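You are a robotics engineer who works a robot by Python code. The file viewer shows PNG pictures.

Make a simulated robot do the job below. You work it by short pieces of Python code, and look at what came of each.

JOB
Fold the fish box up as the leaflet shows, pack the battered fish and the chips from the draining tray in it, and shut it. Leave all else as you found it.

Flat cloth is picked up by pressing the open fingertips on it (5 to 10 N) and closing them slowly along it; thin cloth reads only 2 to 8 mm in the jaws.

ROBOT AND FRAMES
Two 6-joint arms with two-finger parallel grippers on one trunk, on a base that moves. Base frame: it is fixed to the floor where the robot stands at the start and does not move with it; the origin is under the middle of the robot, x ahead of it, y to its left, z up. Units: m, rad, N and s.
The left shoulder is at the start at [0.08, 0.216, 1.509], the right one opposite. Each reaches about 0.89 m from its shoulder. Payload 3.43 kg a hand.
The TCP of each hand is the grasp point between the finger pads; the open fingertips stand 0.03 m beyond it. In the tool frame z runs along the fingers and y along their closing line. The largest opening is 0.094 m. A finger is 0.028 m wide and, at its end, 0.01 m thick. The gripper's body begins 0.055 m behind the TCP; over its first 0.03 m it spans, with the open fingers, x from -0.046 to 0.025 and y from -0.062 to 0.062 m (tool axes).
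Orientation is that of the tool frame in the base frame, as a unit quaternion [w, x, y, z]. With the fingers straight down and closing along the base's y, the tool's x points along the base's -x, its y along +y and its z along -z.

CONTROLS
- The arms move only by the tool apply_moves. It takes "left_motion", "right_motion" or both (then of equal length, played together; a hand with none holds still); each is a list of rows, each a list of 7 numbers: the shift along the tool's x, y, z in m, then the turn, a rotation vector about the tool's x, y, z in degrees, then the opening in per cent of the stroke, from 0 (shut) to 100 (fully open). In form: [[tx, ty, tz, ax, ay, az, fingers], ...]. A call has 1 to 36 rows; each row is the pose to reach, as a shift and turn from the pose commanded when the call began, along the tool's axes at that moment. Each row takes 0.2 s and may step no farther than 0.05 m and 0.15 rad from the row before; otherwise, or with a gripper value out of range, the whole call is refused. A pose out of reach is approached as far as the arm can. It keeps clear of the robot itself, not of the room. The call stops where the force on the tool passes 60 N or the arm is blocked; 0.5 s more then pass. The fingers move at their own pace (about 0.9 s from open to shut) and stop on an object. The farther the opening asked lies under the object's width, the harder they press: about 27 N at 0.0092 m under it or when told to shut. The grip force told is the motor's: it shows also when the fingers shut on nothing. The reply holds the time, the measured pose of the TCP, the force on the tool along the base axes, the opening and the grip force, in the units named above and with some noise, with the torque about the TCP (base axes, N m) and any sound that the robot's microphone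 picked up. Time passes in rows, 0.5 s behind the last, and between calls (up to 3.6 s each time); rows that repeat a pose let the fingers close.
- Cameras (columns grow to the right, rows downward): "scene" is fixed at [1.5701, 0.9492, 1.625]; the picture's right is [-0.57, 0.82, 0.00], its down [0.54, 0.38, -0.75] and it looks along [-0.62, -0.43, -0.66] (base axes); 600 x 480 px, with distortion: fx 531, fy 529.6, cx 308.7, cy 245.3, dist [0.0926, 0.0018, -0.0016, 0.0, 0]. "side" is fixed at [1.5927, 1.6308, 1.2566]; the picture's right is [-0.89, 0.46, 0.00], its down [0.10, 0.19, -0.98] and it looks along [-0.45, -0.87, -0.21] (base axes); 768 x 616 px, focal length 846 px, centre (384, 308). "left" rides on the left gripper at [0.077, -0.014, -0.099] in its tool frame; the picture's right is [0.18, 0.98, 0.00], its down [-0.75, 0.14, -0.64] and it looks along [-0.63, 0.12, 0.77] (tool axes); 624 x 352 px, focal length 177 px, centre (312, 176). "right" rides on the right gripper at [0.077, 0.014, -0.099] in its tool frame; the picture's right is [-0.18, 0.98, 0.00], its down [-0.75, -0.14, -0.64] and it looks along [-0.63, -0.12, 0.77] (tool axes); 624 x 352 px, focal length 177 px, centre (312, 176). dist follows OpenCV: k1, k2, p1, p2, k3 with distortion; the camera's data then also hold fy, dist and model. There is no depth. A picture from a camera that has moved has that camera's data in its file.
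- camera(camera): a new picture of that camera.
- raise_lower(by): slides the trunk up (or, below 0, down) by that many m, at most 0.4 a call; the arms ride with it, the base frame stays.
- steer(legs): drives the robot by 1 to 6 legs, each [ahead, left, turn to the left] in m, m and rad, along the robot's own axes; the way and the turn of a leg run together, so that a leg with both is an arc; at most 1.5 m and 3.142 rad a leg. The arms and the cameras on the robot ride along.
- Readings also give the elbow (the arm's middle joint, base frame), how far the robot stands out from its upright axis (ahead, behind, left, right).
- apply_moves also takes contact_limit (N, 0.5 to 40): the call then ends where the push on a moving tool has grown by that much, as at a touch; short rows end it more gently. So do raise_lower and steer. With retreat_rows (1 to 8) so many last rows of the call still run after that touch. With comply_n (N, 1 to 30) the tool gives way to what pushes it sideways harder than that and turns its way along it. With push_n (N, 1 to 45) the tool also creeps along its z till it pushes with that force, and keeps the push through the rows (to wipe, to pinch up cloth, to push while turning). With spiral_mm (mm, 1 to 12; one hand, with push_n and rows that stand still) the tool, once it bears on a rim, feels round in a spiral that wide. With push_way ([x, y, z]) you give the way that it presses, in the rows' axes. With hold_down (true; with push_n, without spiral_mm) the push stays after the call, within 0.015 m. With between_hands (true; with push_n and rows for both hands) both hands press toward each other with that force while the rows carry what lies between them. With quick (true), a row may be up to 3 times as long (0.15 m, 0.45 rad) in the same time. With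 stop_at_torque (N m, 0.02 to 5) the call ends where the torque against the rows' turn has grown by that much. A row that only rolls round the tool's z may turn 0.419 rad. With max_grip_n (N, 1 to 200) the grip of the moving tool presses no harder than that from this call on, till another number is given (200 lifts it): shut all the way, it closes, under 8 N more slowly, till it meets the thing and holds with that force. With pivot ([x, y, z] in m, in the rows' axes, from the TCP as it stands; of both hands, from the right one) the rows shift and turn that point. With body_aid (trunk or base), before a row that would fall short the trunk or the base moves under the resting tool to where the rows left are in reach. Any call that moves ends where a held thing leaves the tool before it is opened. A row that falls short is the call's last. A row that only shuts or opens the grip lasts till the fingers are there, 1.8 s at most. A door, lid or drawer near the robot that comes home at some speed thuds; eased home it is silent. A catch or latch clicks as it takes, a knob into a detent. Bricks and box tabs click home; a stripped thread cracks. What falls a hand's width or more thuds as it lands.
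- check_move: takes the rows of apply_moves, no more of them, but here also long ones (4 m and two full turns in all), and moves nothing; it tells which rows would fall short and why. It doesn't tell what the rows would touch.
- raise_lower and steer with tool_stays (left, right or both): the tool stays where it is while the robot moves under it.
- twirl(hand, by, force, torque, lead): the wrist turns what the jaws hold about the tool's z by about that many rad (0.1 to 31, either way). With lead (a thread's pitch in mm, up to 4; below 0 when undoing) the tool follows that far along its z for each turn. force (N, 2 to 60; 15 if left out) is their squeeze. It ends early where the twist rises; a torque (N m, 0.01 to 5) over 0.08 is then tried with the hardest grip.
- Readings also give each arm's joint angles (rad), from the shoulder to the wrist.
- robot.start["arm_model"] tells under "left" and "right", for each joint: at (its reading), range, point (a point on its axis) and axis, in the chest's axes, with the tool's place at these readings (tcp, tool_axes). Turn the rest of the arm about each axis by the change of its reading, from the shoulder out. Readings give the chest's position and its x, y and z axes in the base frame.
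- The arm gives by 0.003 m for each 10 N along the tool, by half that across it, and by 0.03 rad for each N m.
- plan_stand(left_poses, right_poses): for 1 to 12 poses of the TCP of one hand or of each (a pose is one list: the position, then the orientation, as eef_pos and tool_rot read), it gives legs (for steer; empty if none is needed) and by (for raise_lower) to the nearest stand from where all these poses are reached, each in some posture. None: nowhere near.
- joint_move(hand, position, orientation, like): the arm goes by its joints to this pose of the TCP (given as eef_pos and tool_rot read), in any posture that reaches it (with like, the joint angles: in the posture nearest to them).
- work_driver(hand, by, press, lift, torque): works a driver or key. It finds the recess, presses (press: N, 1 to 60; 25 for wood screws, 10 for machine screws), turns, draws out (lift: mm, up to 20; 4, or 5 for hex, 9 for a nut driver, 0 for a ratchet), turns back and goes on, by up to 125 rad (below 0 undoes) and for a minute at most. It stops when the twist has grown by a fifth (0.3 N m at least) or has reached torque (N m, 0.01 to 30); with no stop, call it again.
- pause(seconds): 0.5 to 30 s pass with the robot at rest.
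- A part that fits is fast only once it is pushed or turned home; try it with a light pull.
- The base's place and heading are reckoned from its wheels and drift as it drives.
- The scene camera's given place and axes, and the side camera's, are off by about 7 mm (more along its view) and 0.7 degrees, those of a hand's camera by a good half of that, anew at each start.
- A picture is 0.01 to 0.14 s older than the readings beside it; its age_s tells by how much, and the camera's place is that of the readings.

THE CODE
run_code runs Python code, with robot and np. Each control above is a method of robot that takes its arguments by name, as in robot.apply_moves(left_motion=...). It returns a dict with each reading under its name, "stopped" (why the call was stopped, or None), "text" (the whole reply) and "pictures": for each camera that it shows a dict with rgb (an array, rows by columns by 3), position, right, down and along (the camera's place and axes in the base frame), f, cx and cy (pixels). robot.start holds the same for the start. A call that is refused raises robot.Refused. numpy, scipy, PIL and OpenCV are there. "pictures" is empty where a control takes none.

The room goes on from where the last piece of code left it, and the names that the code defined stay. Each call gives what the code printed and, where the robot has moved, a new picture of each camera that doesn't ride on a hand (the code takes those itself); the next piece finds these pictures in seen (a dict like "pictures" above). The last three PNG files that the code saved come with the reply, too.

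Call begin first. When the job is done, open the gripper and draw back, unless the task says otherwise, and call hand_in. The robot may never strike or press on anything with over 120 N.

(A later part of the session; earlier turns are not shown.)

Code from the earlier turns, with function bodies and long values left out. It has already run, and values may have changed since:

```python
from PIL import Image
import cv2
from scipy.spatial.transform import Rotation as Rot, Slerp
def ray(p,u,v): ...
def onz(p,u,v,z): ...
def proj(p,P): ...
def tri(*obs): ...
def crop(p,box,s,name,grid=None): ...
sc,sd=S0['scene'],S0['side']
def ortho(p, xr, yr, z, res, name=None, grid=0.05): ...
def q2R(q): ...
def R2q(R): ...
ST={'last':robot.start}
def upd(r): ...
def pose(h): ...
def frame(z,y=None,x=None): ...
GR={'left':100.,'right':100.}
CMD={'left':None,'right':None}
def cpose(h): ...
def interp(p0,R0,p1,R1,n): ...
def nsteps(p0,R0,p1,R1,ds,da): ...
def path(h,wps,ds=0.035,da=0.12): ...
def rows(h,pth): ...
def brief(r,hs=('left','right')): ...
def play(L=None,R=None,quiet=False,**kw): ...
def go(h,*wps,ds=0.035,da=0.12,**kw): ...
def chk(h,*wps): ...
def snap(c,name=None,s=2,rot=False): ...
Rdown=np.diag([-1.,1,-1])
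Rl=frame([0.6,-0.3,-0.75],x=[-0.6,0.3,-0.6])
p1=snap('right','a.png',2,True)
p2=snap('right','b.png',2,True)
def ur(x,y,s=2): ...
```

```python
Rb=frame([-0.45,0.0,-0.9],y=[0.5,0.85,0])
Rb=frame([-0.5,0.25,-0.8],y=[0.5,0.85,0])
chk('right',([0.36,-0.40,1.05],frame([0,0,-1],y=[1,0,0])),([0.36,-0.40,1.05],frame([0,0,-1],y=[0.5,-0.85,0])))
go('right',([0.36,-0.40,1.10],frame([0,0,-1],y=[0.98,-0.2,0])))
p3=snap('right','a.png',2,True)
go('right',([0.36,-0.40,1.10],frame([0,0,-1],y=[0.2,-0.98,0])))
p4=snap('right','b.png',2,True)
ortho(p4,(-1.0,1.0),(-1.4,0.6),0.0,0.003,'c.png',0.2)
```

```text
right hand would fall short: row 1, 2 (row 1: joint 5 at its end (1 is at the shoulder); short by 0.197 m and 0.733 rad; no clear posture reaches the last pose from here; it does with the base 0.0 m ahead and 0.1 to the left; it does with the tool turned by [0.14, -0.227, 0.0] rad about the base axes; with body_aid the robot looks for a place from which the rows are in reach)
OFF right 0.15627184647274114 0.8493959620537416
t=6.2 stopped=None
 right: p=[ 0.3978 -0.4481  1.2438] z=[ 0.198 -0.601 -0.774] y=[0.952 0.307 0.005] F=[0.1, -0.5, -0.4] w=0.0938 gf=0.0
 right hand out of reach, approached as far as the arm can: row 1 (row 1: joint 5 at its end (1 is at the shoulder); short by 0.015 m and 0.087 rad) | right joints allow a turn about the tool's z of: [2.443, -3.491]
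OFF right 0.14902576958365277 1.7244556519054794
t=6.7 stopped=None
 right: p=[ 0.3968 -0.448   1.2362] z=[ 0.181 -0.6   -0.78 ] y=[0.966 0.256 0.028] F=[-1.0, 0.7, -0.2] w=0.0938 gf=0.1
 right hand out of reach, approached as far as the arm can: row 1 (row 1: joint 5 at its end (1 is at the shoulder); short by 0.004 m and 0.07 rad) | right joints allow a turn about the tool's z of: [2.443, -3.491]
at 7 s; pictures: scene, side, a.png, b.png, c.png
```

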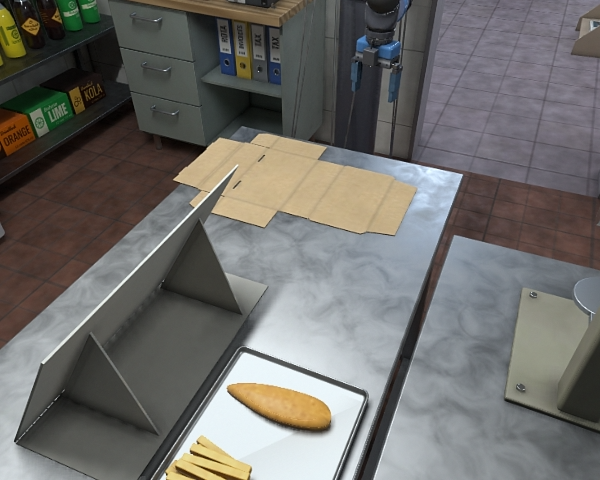

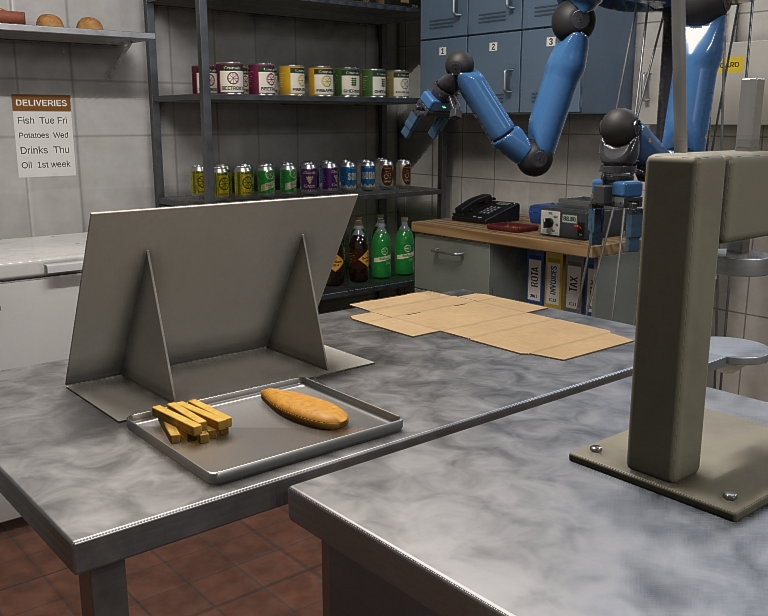

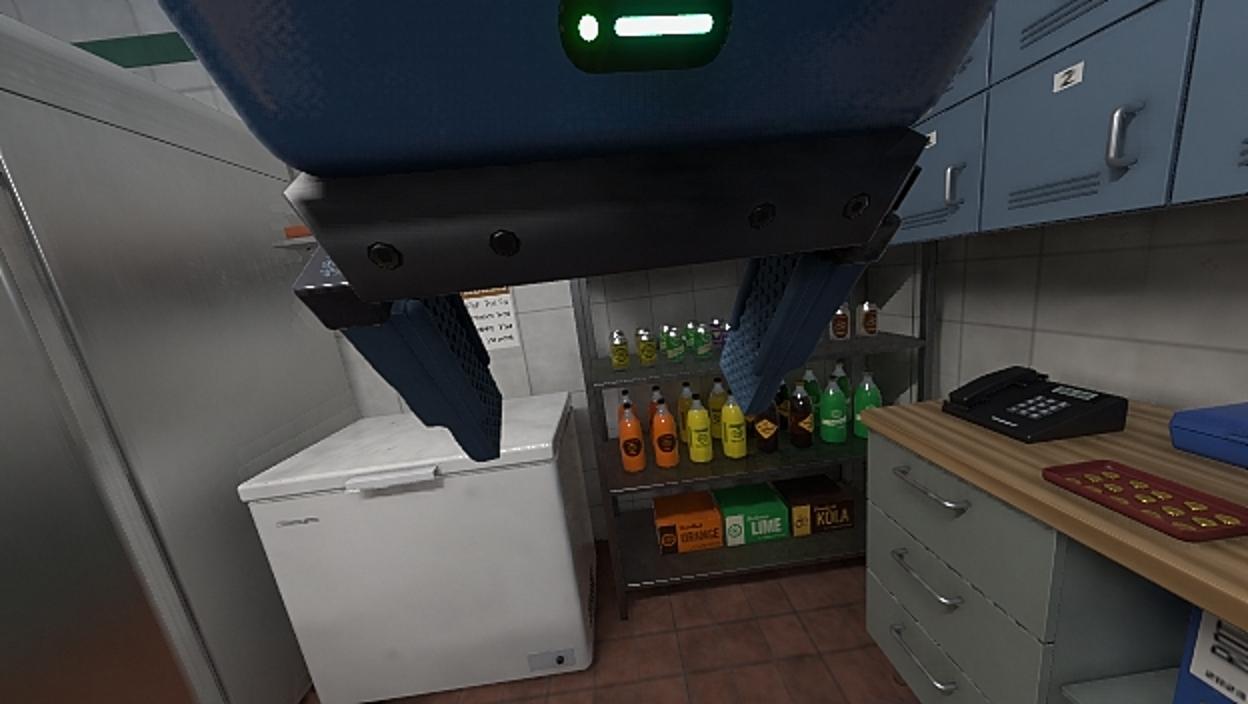

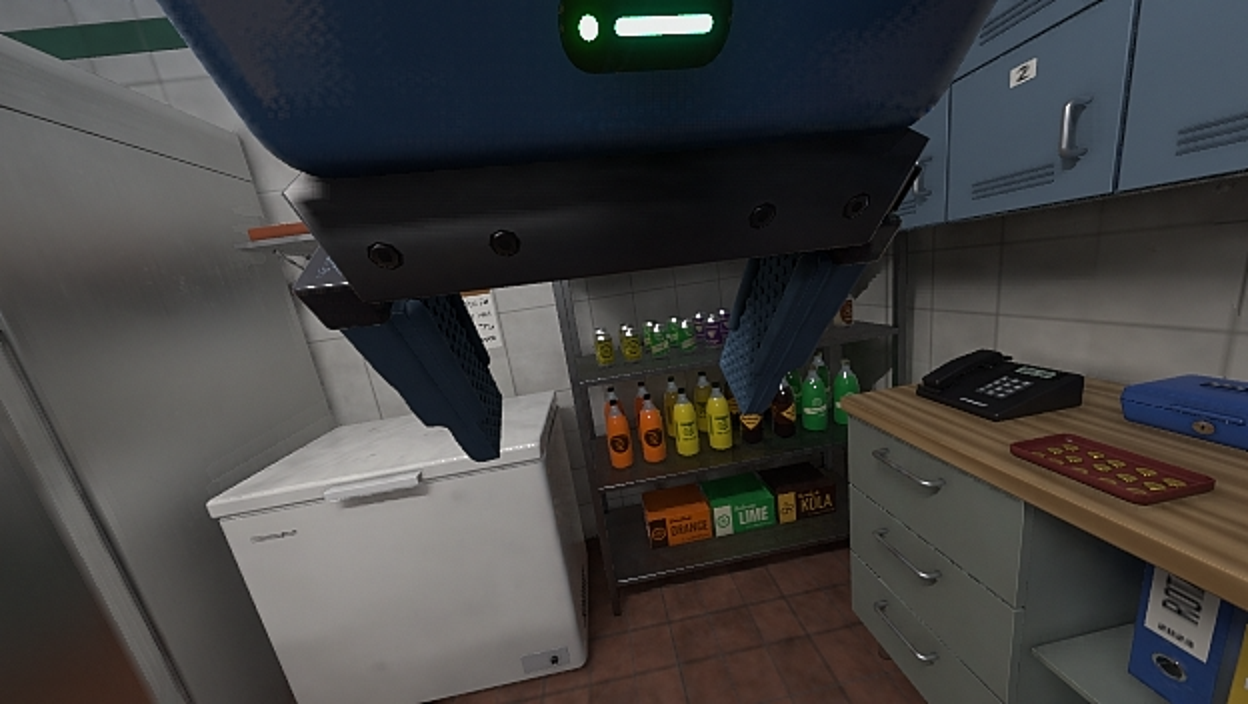

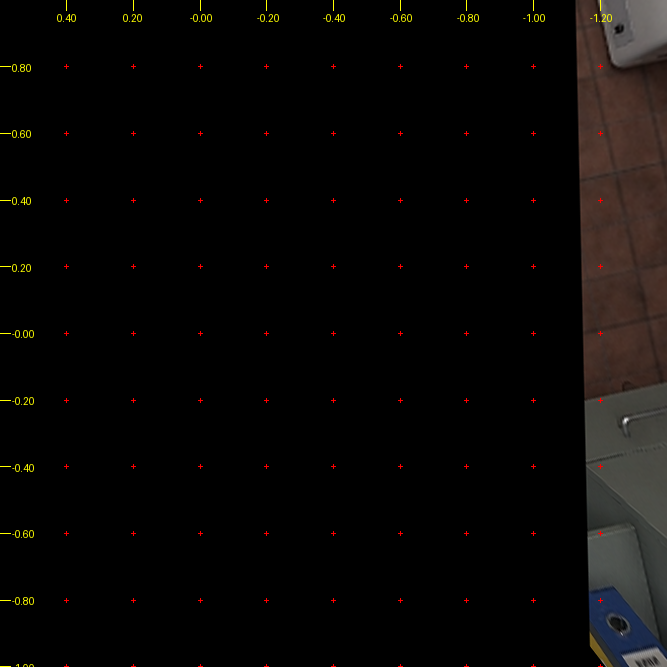

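```python
AM=robot.start['arm_model']
JI=[0,1,3,4,5,6]
def fk(h,q,full=False):
    m=AM[h]; R=np.eye(3); t=np.zeros(3); pts=[];axs=[]
    for i in JI:
        a=np.array(m['axis'][i]); a=a/np.linalg.norm(a); p=np.array(m['point'][i])
        pts.append(R@p+t); axs.append(R@a)
        Ri=Rot.from_rotvec(a*(q[i]-m['at'][i])).as_matrix()
        t=t+R@(p-Ri@p); R=R@Ri
    P=R@np.array(m['tcp'])+t; RT=R@np.array(m['tool_axes']).T
    return (P,RT,pts,axs) if full else (P,RT)
def chest():
    r=ST['last']; return np.array(r['chest position']),np.array(r['chest axes']).T
def ik(h,P,R,q0=None,ch=None,it=60):
    c,C=ch if ch is not None else chest()
    P=C.T@(np.array(P)-c); R=C.T@R
    q=np.array(q0 if q0 is not None else ST['last'][h+'_joint angles'],float)
    lo=np.array([r[0] for r in AM[h]['range']]);hi=np.array([r[1] for r in AM[h]['range']])
    for k in range(it):
        p,Rt,pts,axs=fk(h,q,True)
        e=np.r_[P-p,0.3*Rot.from_matrix(R@Rt.T).as_rotvec()]
        if np.linalg.norm(e)<2e-4: break
        J=np.array([np.r_[np.cross(a,p-o),0.3*a] for a,o in zip(axs,pts)]).T
        dq=J.T@np.linalg.solve(J@J.T+1e-4*np.eye(6),e)
        dq*=min(1,0.4/np.abs(dq).max())
        q[JI]+=dq; q=np.clip(q,lo,hi)
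    marg=np.minimum(q-lo,hi-q)[JI]
    return q,float(np.linalg.norm(e)),marg
for h in ('left','right'):
    P,R=fk(h,ST['last'][h+'_joint angles']); c,C=chest()
    print(c+C@P,pose(h)[0],np.abs(C@R-pose(h)[1]).max())
go('right',([0.50,-0.36,1.1],frame([0.1,-0.2,-1],y=[0.9,0.4,0])),([0.45,-0.36,1.03],frame([0,0,-1],y=[0.98,-0.2,0])),([0.45,-0.36,1.03],frame([0,0,-1],y=[0.2,-0.98,0])))
p4=snap('right','b.png',2,True)
ortho(p4,(-1.0,1.0),(-1.4,0.6),0.0,0.003,'c.png',0.2)
```

```text
[0.4163 0.3483 1.0383] [0.4158 0.3479 1.0367] 0.00016735382536705256
[ 0.3972 -0.4487  1.2381] [ 0.3968 -0.448   1.2362] 0.001968260943297568
OFF right 0.19961257475419722 1.734829816995239
t=7.4 stopped=None
 right: p=[ 0.4147 -0.4335  1.2122] z=[ 0.181 -0.541 -0.821] y=[0.958 0.285 0.022] F=[-0.4, 0.6, -0.5] w=0.0938 gf=0.0
 right hand out of reach, approached as far as the arm can: row 2 (row 2: joint 5 at its end (1 is at the shoulder); short by 0.031 m and 0.087 rad) | right joints allow a turn about the tool's z of: [2.269, -3.491]
at 7 s; pictures: scene, side, b.png, c.png
```

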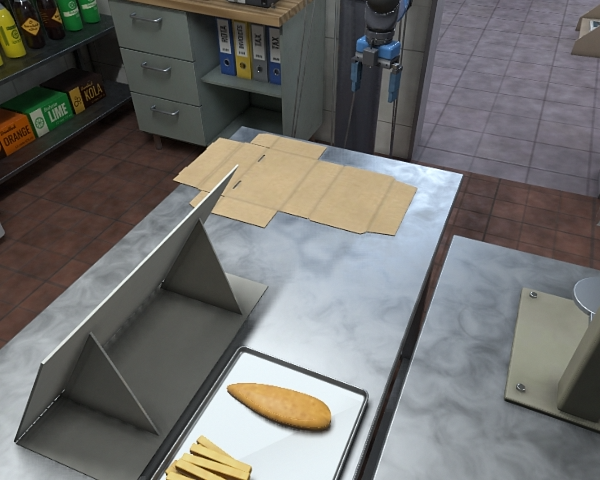

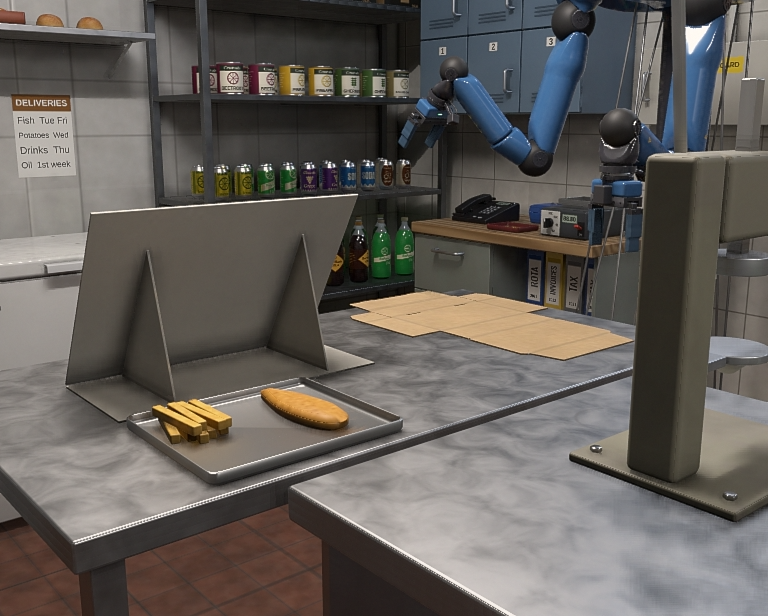

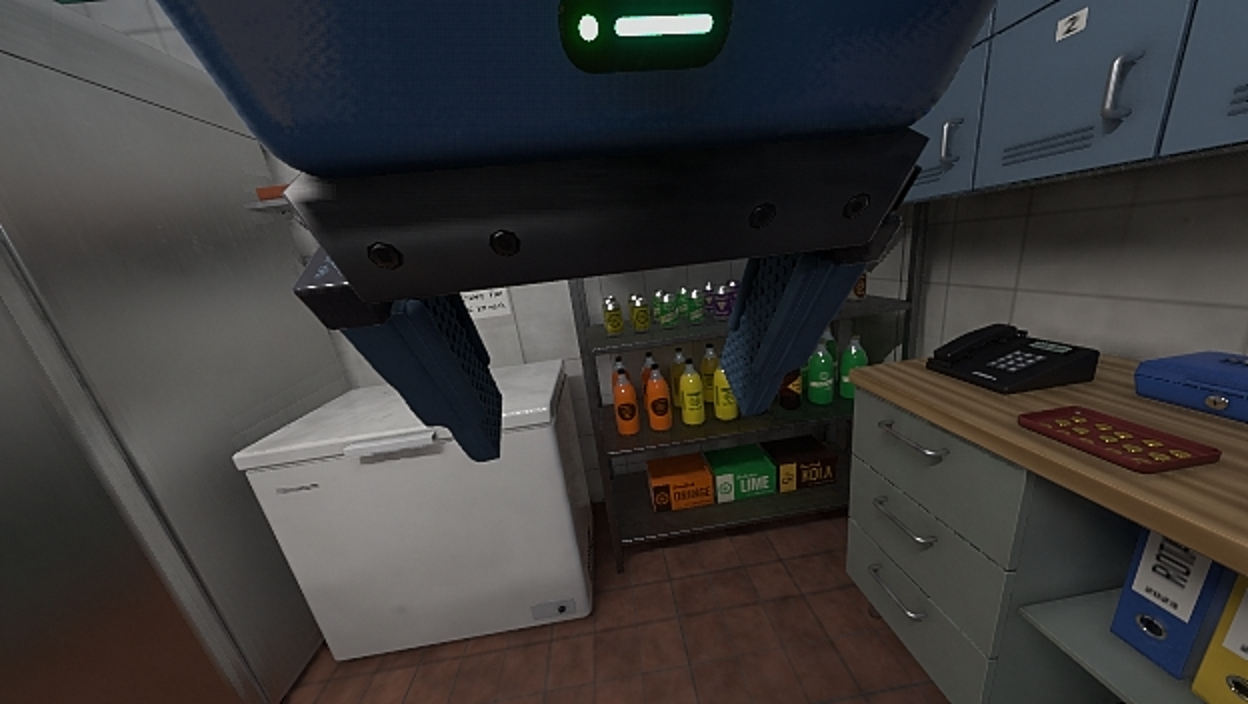

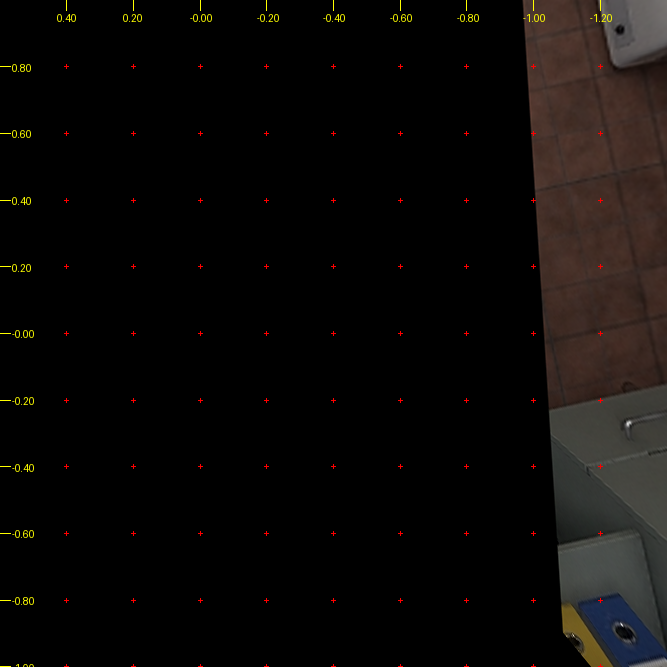

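```python
def sim(h,pth,q0=None,ch=None,verbose=True):
    q=q0 if q0 is not None else ST['last'][h+'_joint angles']; worst=0; mm=np.full(6,9.); bad=[]
    for i,e in enumerate(pth):
        q,err,m=ik(h,e[0],e[1],q,ch); mm=np.minimum(mm,m); worst=max(worst,err)
        if err>0.002: bad.append(i)
    if verbose or bad: print(h,'sim worst',round(worst,4),'margins',mm.round(2),'bad',bad[:3],len(bad),'of',len(pth),'q',np.round(q,2))
    return not bad
def go(h,*wps,ds=0.035,da=0.12,force=False,**kw):
    pth=path(h,wps,ds,da)
    if not sim(h,pth,verbose=False) and not force: raise RuntimeError('path not reachable')
    return play(**{('L' if h=='left' else 'R'):pth},**kw)
go('right',([0.45,-0.40,1.05],None),([0.45,-0.36,1.03],frame([0,0,-1],y=[0.98,-0.2,0])),([0.45,-0.36,1.03],frame([0,0,-1],y=[0.2,-0.98,0])))
p4=snap('right','b.png',2,True)
ortho(p4,(-1.0,1.0),(-1.4,0.6),0.0,0.003,'c.png',0.2)
```

```text
t=12.3 stopped=None
 right: p=[ 0.4486 -0.3617  1.0304] z=[ 0.002 -0.004 -1.   ] y=[ 0.199 -0.98   0.004] F=[-0.6, -0.2, 0.2] w=0.0938 gf=0.2
 right joints allow a turn about the tool's z of: [0.349, -5.585]
at 12 s; pictures: scene, side, b.png, c.png
```

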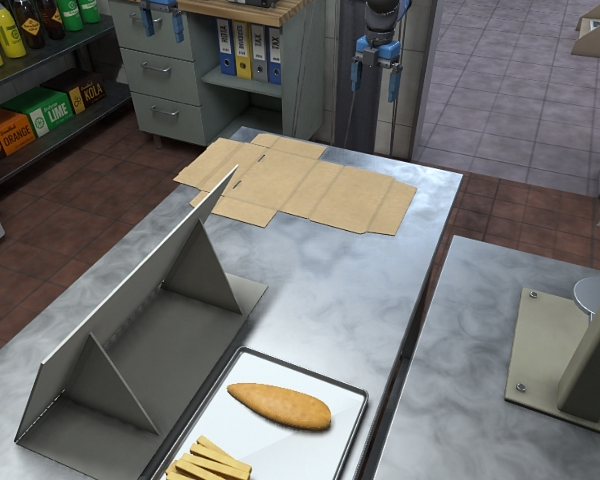

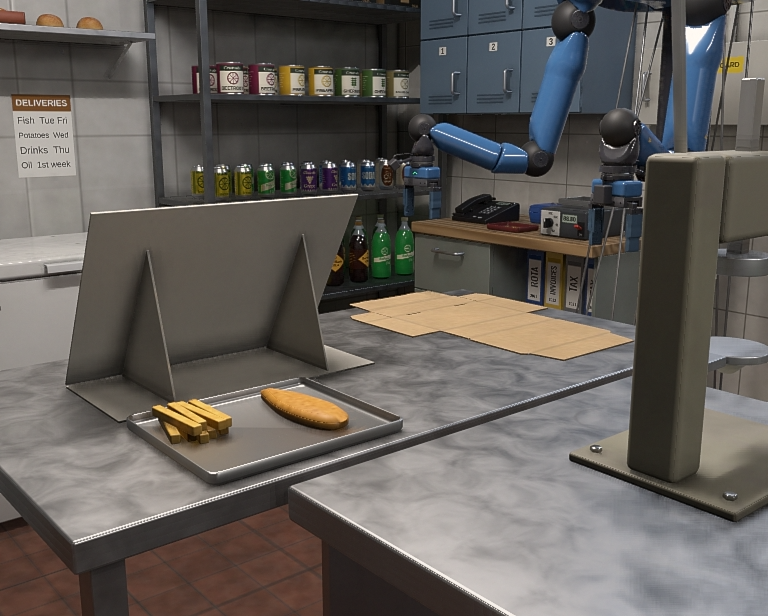

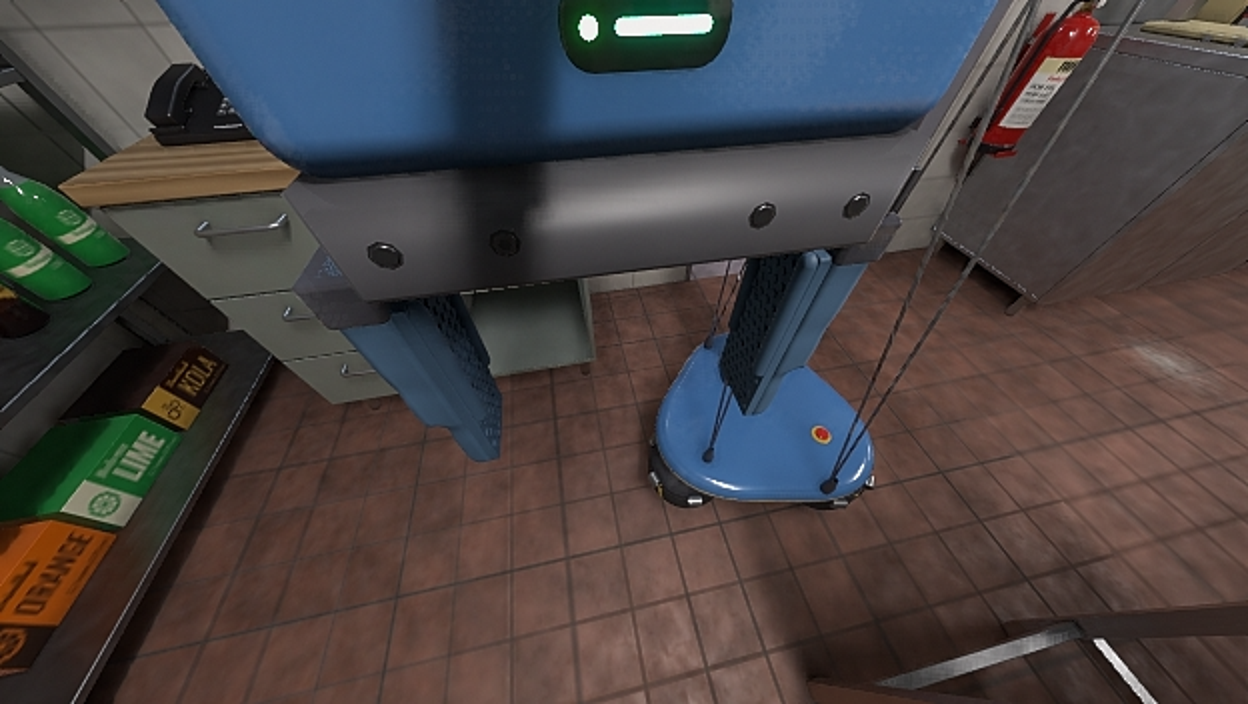

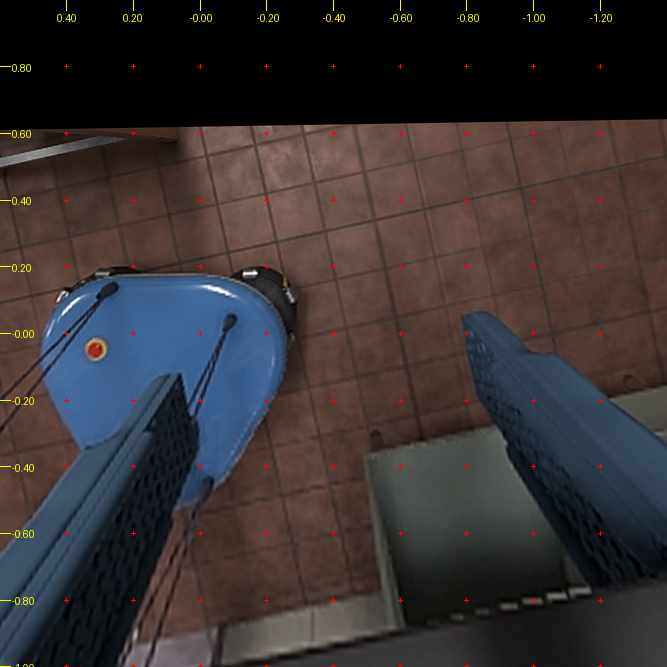

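```python
go('right',([0.45,-0.30,1.04],frame([0,0,-1],y=[1,0,0])),([0.46,-0.2,1.045],Rdown))
def drive(*targets,**kw):
    x,y,th=ST['last']['robot x, y, heading']; legs=[]
    for X,Y,TH in targets:
        dx,dy=X-x,Y-y; dth=TH-th
        c,s=np.cos(th),np.sin(th); a,l=c*dx+s*dy,-s*dx+c*dy
        if abs(dth)>1e-4:
            M=np.array([[np.sin(dth),-(1-np.cos(dth))],[1-np.cos(dth),np.sin(dth)]])/dth
            a,l=np.linalg.solve(M,[a,l])
        legs.append([float(a),float(l),float(dth)]); x,y,th=X,Y,TH
    r=upd(robot.steer(legs=legs,**kw)); CMD['left']=CMD['right']=None
    brief(r); print(r['robot x, y, heading'],r['stands out']); return r
drive((0.08,-0.06,0),(0.22,-0.28,0),(0.42,-0.58,0))
```

```text
t=18.0 stopped=None
 right: p=[ 0.4609 -0.2016  1.0448] z=[-0.002 -0.006 -1.   ] y=[-0.     1.    -0.006] F=[0.1, 1.0, 1.3] w=0.0938 gf=0.1
 right joints allow a turn about the tool's z of: [2.967, -2.967]
t=23.4 stopped=None
 left: p=[ 0.8397 -0.2364  1.0373] z=[-0.002  0.002 -1.   ] y=[0.004 1.    0.002] F=[0.7, -0.1, -0.6] w=0.0939 gf=0.2
 right: p=[ 0.8807 -0.7858  1.0435] z=[-0.002 -0.002 -1.   ] y=[ 0.01   1.    -0.002] F=[-0.3, 0.9, -1.1] w=0.0938 gf=0.1
[0.4208, -0.58, 0.001] [0.508, 0.37, 0.409, 0.308]
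at 23 s; pictures: scene, side
```

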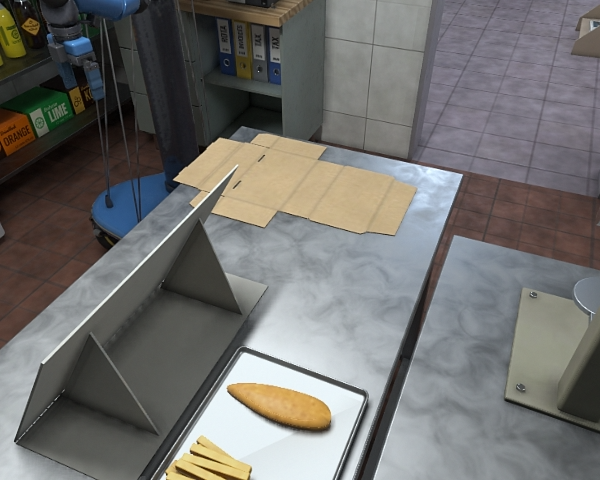

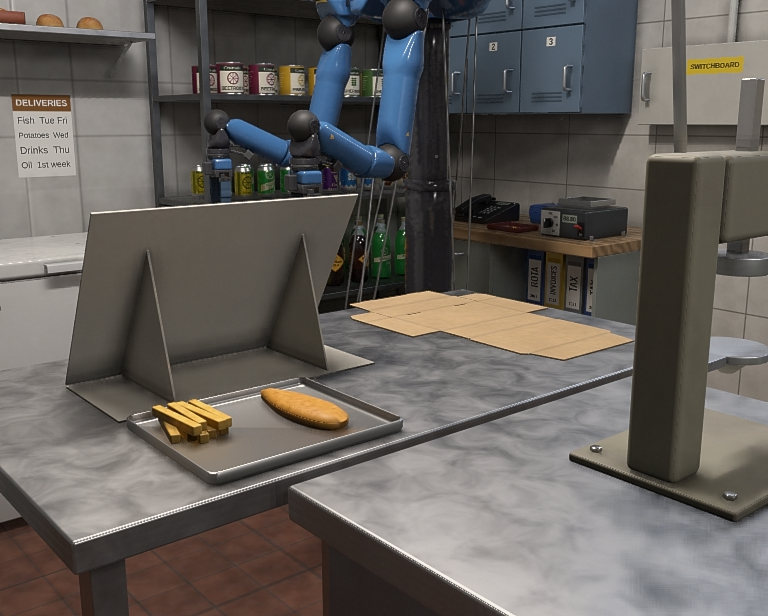

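```python
TH=np.radians(11.4)
def uv2xy(u,v): return (np.cos(TH)*u-np.sin(TH)*v, np.sin(TH)*u+np.cos(TH)*v)
drive((*uv2xy(0.75,-0.68),0.5),(*uv2xy(1.05,-0.65),TH+np.pi/2))
pr=snap('right','a.png',2,True)
```

```text
t=31.2 stopped=None
 left: p=[ 0.7437 -0.0839  1.0382] z=[ 0. -0. -1.] y=[-0.985 -0.173  0.   ] F=[0.1, 0.7, 0.1] w=0.0939 gf=0.1
 right: p=[1.278  0.0561 1.044 ] z=[ 0.    -0.003 -1.   ] y=[-0.985 -0.17   0.   ] F=[0.0, 0.0, -0.5] w=0.0938 gf=0.0
 cut short: leg 2
[1.1608, -0.4289, 1.746] [0.506, 0.393, 0.411, 0.368]
at 31 s; pictures: scene, side, a.png
```

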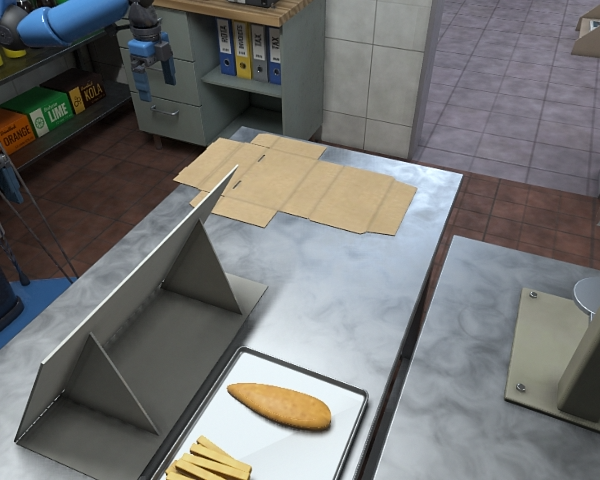

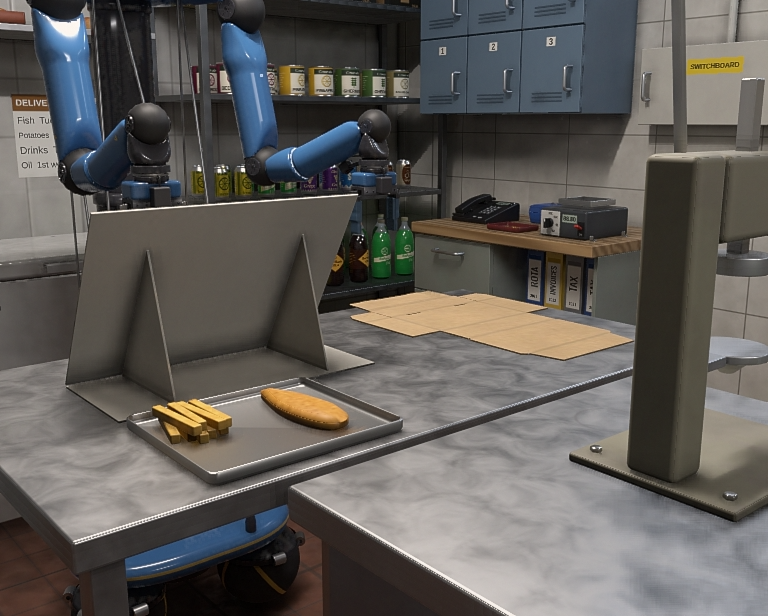

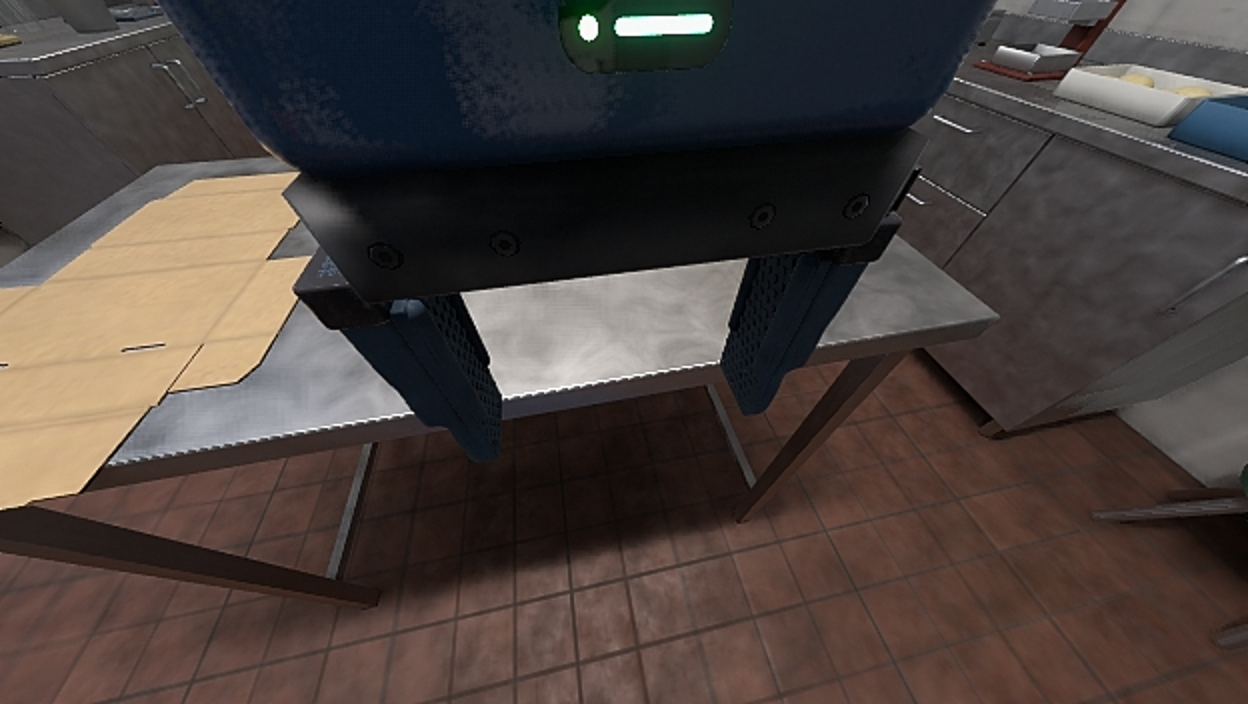

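```python
RT=Rot.from_euler('z',TH).as_matrix()
def W(u,v,z): return RT@np.array([u,v,z],float)
def Wi(P): return RT.T@np.array(P,float)
def WF(z,y=None,x=None): return RT@frame(z,y,x)
CAMT={'left':np.array([0.077,-0.014,-0.099]),'right':np.array([0.077,0.014,-0.099])}
print(Wi([1.0162,0.4204,1.1434]),Wi([1.4358,0.5134,1.1459]),Wi([1.4665,0.3608,0.882]))
a=np.radians(50)
Rlf=WF([0,np.cos(a),-np.sin(a)],y=[-1,0,0])
nrm=W(0,-0.865,0.5); LC=W(1.294,0.138,1.013)
cam=LC+nrm*0.27
P=cam-Rlf@CAMT['right']; print(Wi(P))
go('right',(P,Rlf))
pl1=snap('right','a.png',2,True)
```

```text
[1.0792 0.2112 1.1434] [1.509  0.2195 1.1459] [1.5089 0.0638 0.882 ]
[1.308  0.0271 1.1217]
t=33.1 stopped=None
 right: p=[1.2756 0.2858 1.1236] z=[-0.127  0.626 -0.769] y=[-0.98  -0.198  0.   ] F=[0.2, 0.0, -0.1] w=0.0938 gf=0.1
 right joints allow a turn about the tool's z of: [2.967, -2.793]
at 33 s; pictures: scene, side, a.png
```

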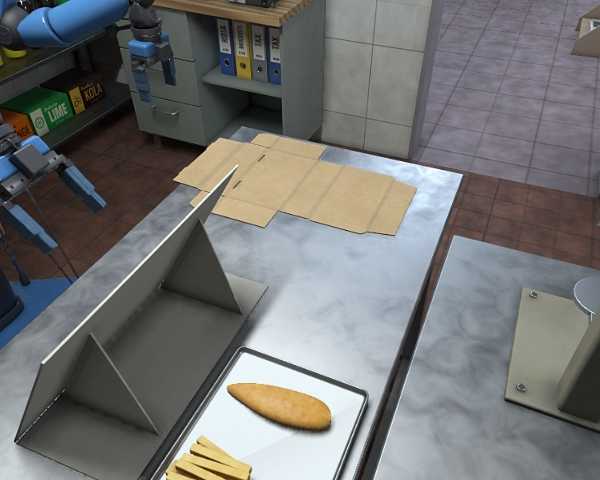

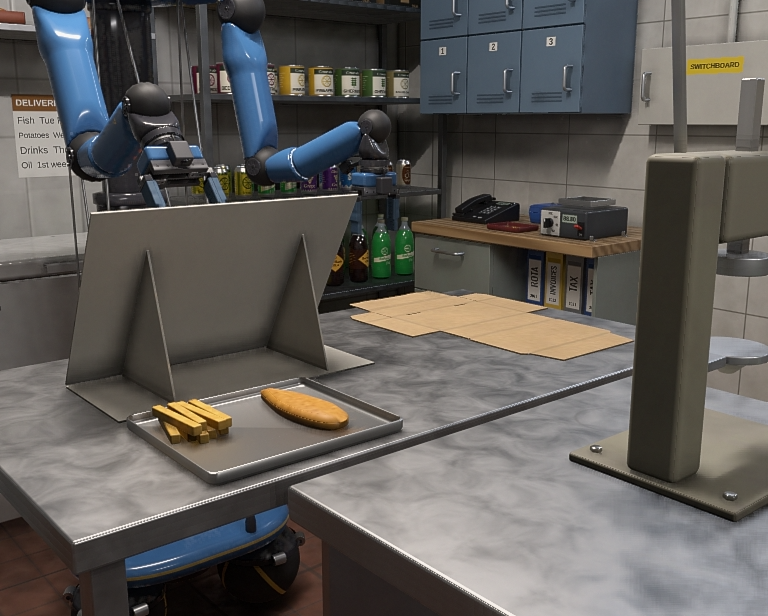

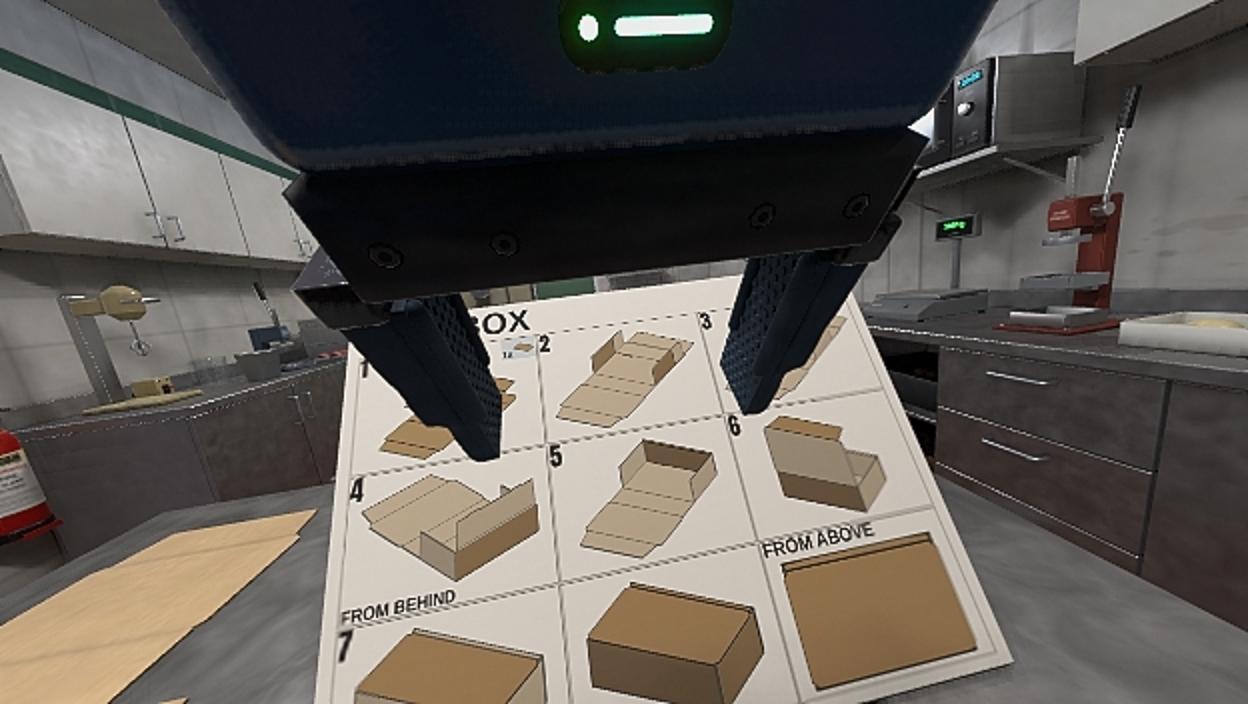

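```python
def rect(p,O,e1,e2,w,h,res):
    a=np.arange(-w/2,w/2,res); b=np.arange(-h/2,h/2,res)
    A,B=np.meshgrid(a,b)
    P=O+A[...,None]*e1+B[...,None]*e2
    uv=proj(p,P.reshape(-1,3)).reshape(A.shape+(2,)).astype(np.float32)
    return cv2.remap(p['rgb'],uv[...,0],uv[...,1],cv2.INTER_CUBIC)
e1=W(1,0,0); e2=W(0,-0.5,-0.865)
print(onz(pl1,*ur(1012,661),0.882), Wi(onz(pl1,*ur(1012,661),0.882)))
a=np.radians(40)
Rlf=WF([0,np.cos(a),-np.sin(a)],y=[-1,0,0])
LP={}
order=[(0,0),(0,1),(0,2),(1,2),(1,1),(1,0),(2,0),(2,1),(2,2)]
for i,j in order:
    O=LC+e1*(j-1)*0.138+e2*((i-1)*0.09+0.012)
    P=O+nrm*0.185-Rlf@CAMT['right']
    go('right',(P,Rlf),quiet=True)
    LP[i,j]=(snap('right'),O)
for i in range(3):
    Image.fromarray(np.hstack([rect(LP[i,j][0],LP[i,j][1],e1,e2,0.17,0.125,0.0003) for j in range(3)])).save(f'l{i}.png')
```

```text
[1.4973 0.3617 0.882 ] [1.5392 0.0586 0.882 ]
at 47 s; pictures: scene, side, l0.png, l1.png, l2.png
```

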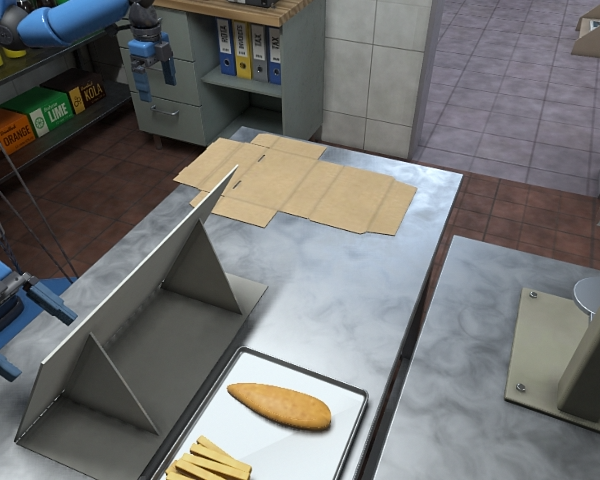

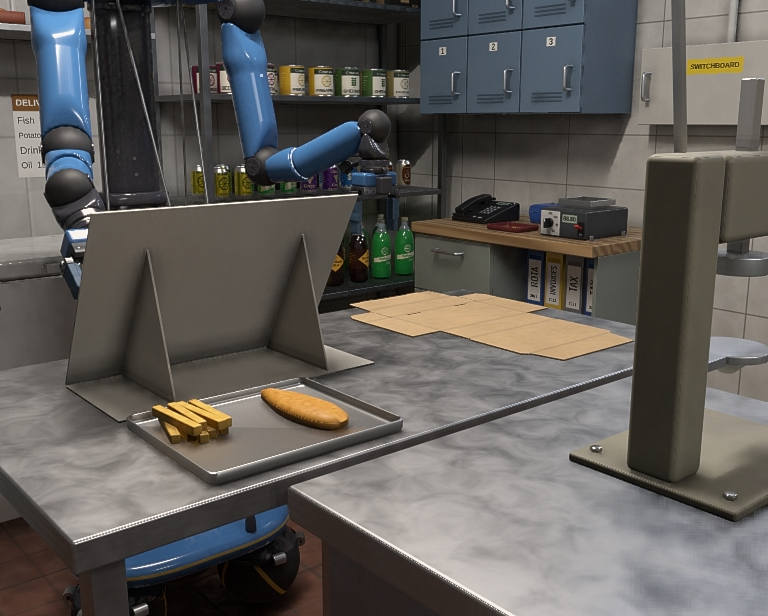

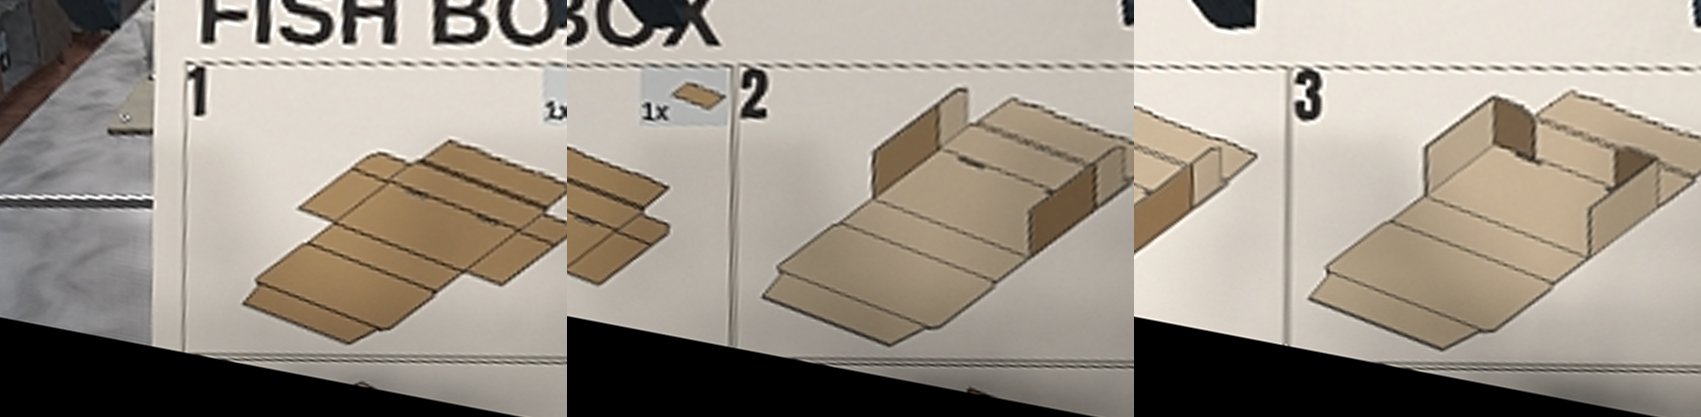

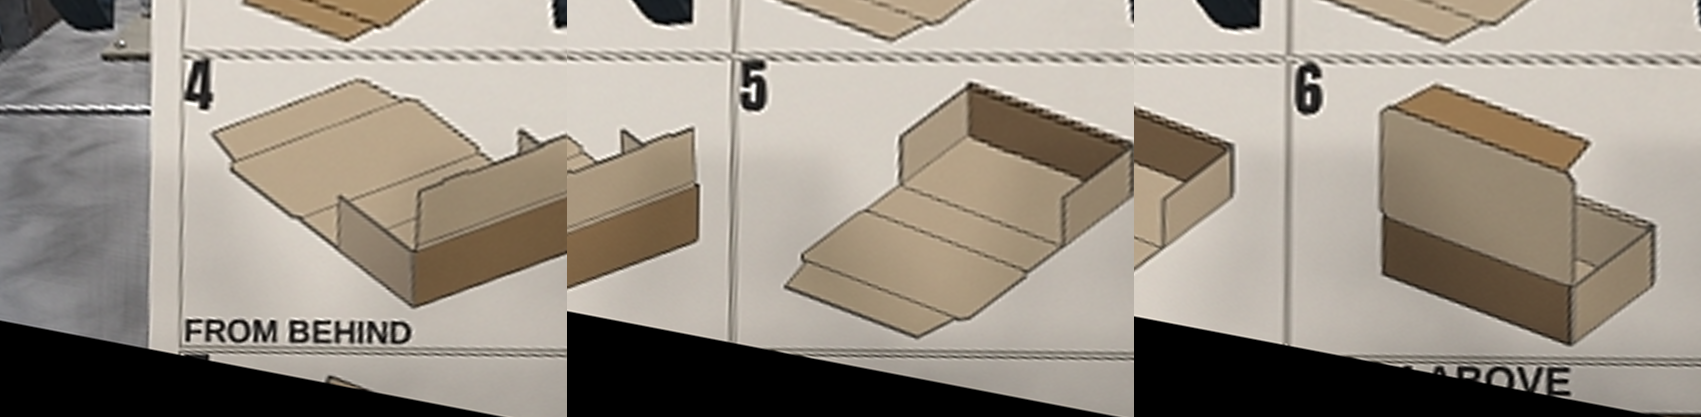

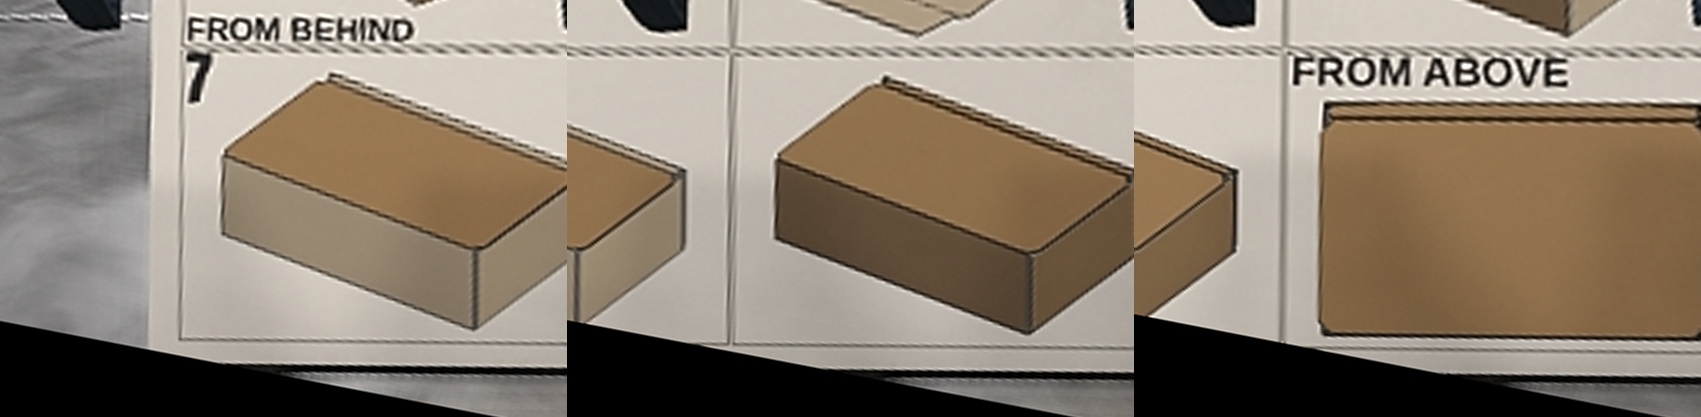

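```python
Image.fromarray(np.vstack([np.hstack([rect(LP[i,j][0],LP[i,j][1]+e1*0.033+e2*0.0,e1,e2,0.145,0.10,0.0003) for j in range(3)]) for i in range(3)])).save('l0.png')
p,R=pose('right')
go('right',(W(1.33,-0.12,1.07),WF([0,0.35,-1],y=[-1,0,0])))
print(ST['last']['text'])
```

```text
t=48.9 stopped=None
 right: p=[1.3274 0.1448 1.0717] z=[-0.067  0.325 -0.943] y=[-0.981 -0.196  0.002] F=[-1.4, 0.7, 0.2] w=0.0938 gf=0.1
 right joints allow a turn about the tool's z of: [3.142, -2.793]
clock: 48.9
left_eef_pos: [0.7435, -0.0824, 1.0377]
left_tool_rot: [0.0, 0.766, -0.643, 0.0]
left_force: [0.1, 1.1, 0.5]
left_ft_torque: [-0.03, -0.03, 0.01]
left_width: 0.0939
left_finger_force: 0.1
left_joint angles: [0.377, 0.052, 0.0, 1.934, 0.0, -1.986, -0.377]
left_elbow: [0.9039, -0.3416, 1.1493]
right_eef_pos: [1.3274, 0.1448, 1.0717]
right_tool_rot: [-0.106, 0.762, -0.625, -0.131]
right_force: [-1.4, 0.7, 0.2]
right_ft_torque: [0.0, -0.02, -0.03]
right_width: 0.0938
right_finger_force: 0.1
right_joint angles: [0.133, 0.155, 0.0, 1.881, 0.054, -1.702, -0.138]
right_elbow: [1.3513, -0.2225, 1.1552]
right joints allow a turn about the tool's z of: [3.142, -2.793]
trunk travel left (down, up): [-0.84, 0.0]
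robot x, y, heading: [1.1608, -0.4289, 1.744]
stands out: [0.563, 0.393, 0.41, 0.368]
chest position: [1.1584, -0.4311, 1.5089]
chest axes: [[-0.1743, 0.9847, -0.0003], [-0.9847, -0.1743, 0.0001], [0.0, 0.0003, 1.0]]
at 49 s; pictures: scene, side, l0.png
```

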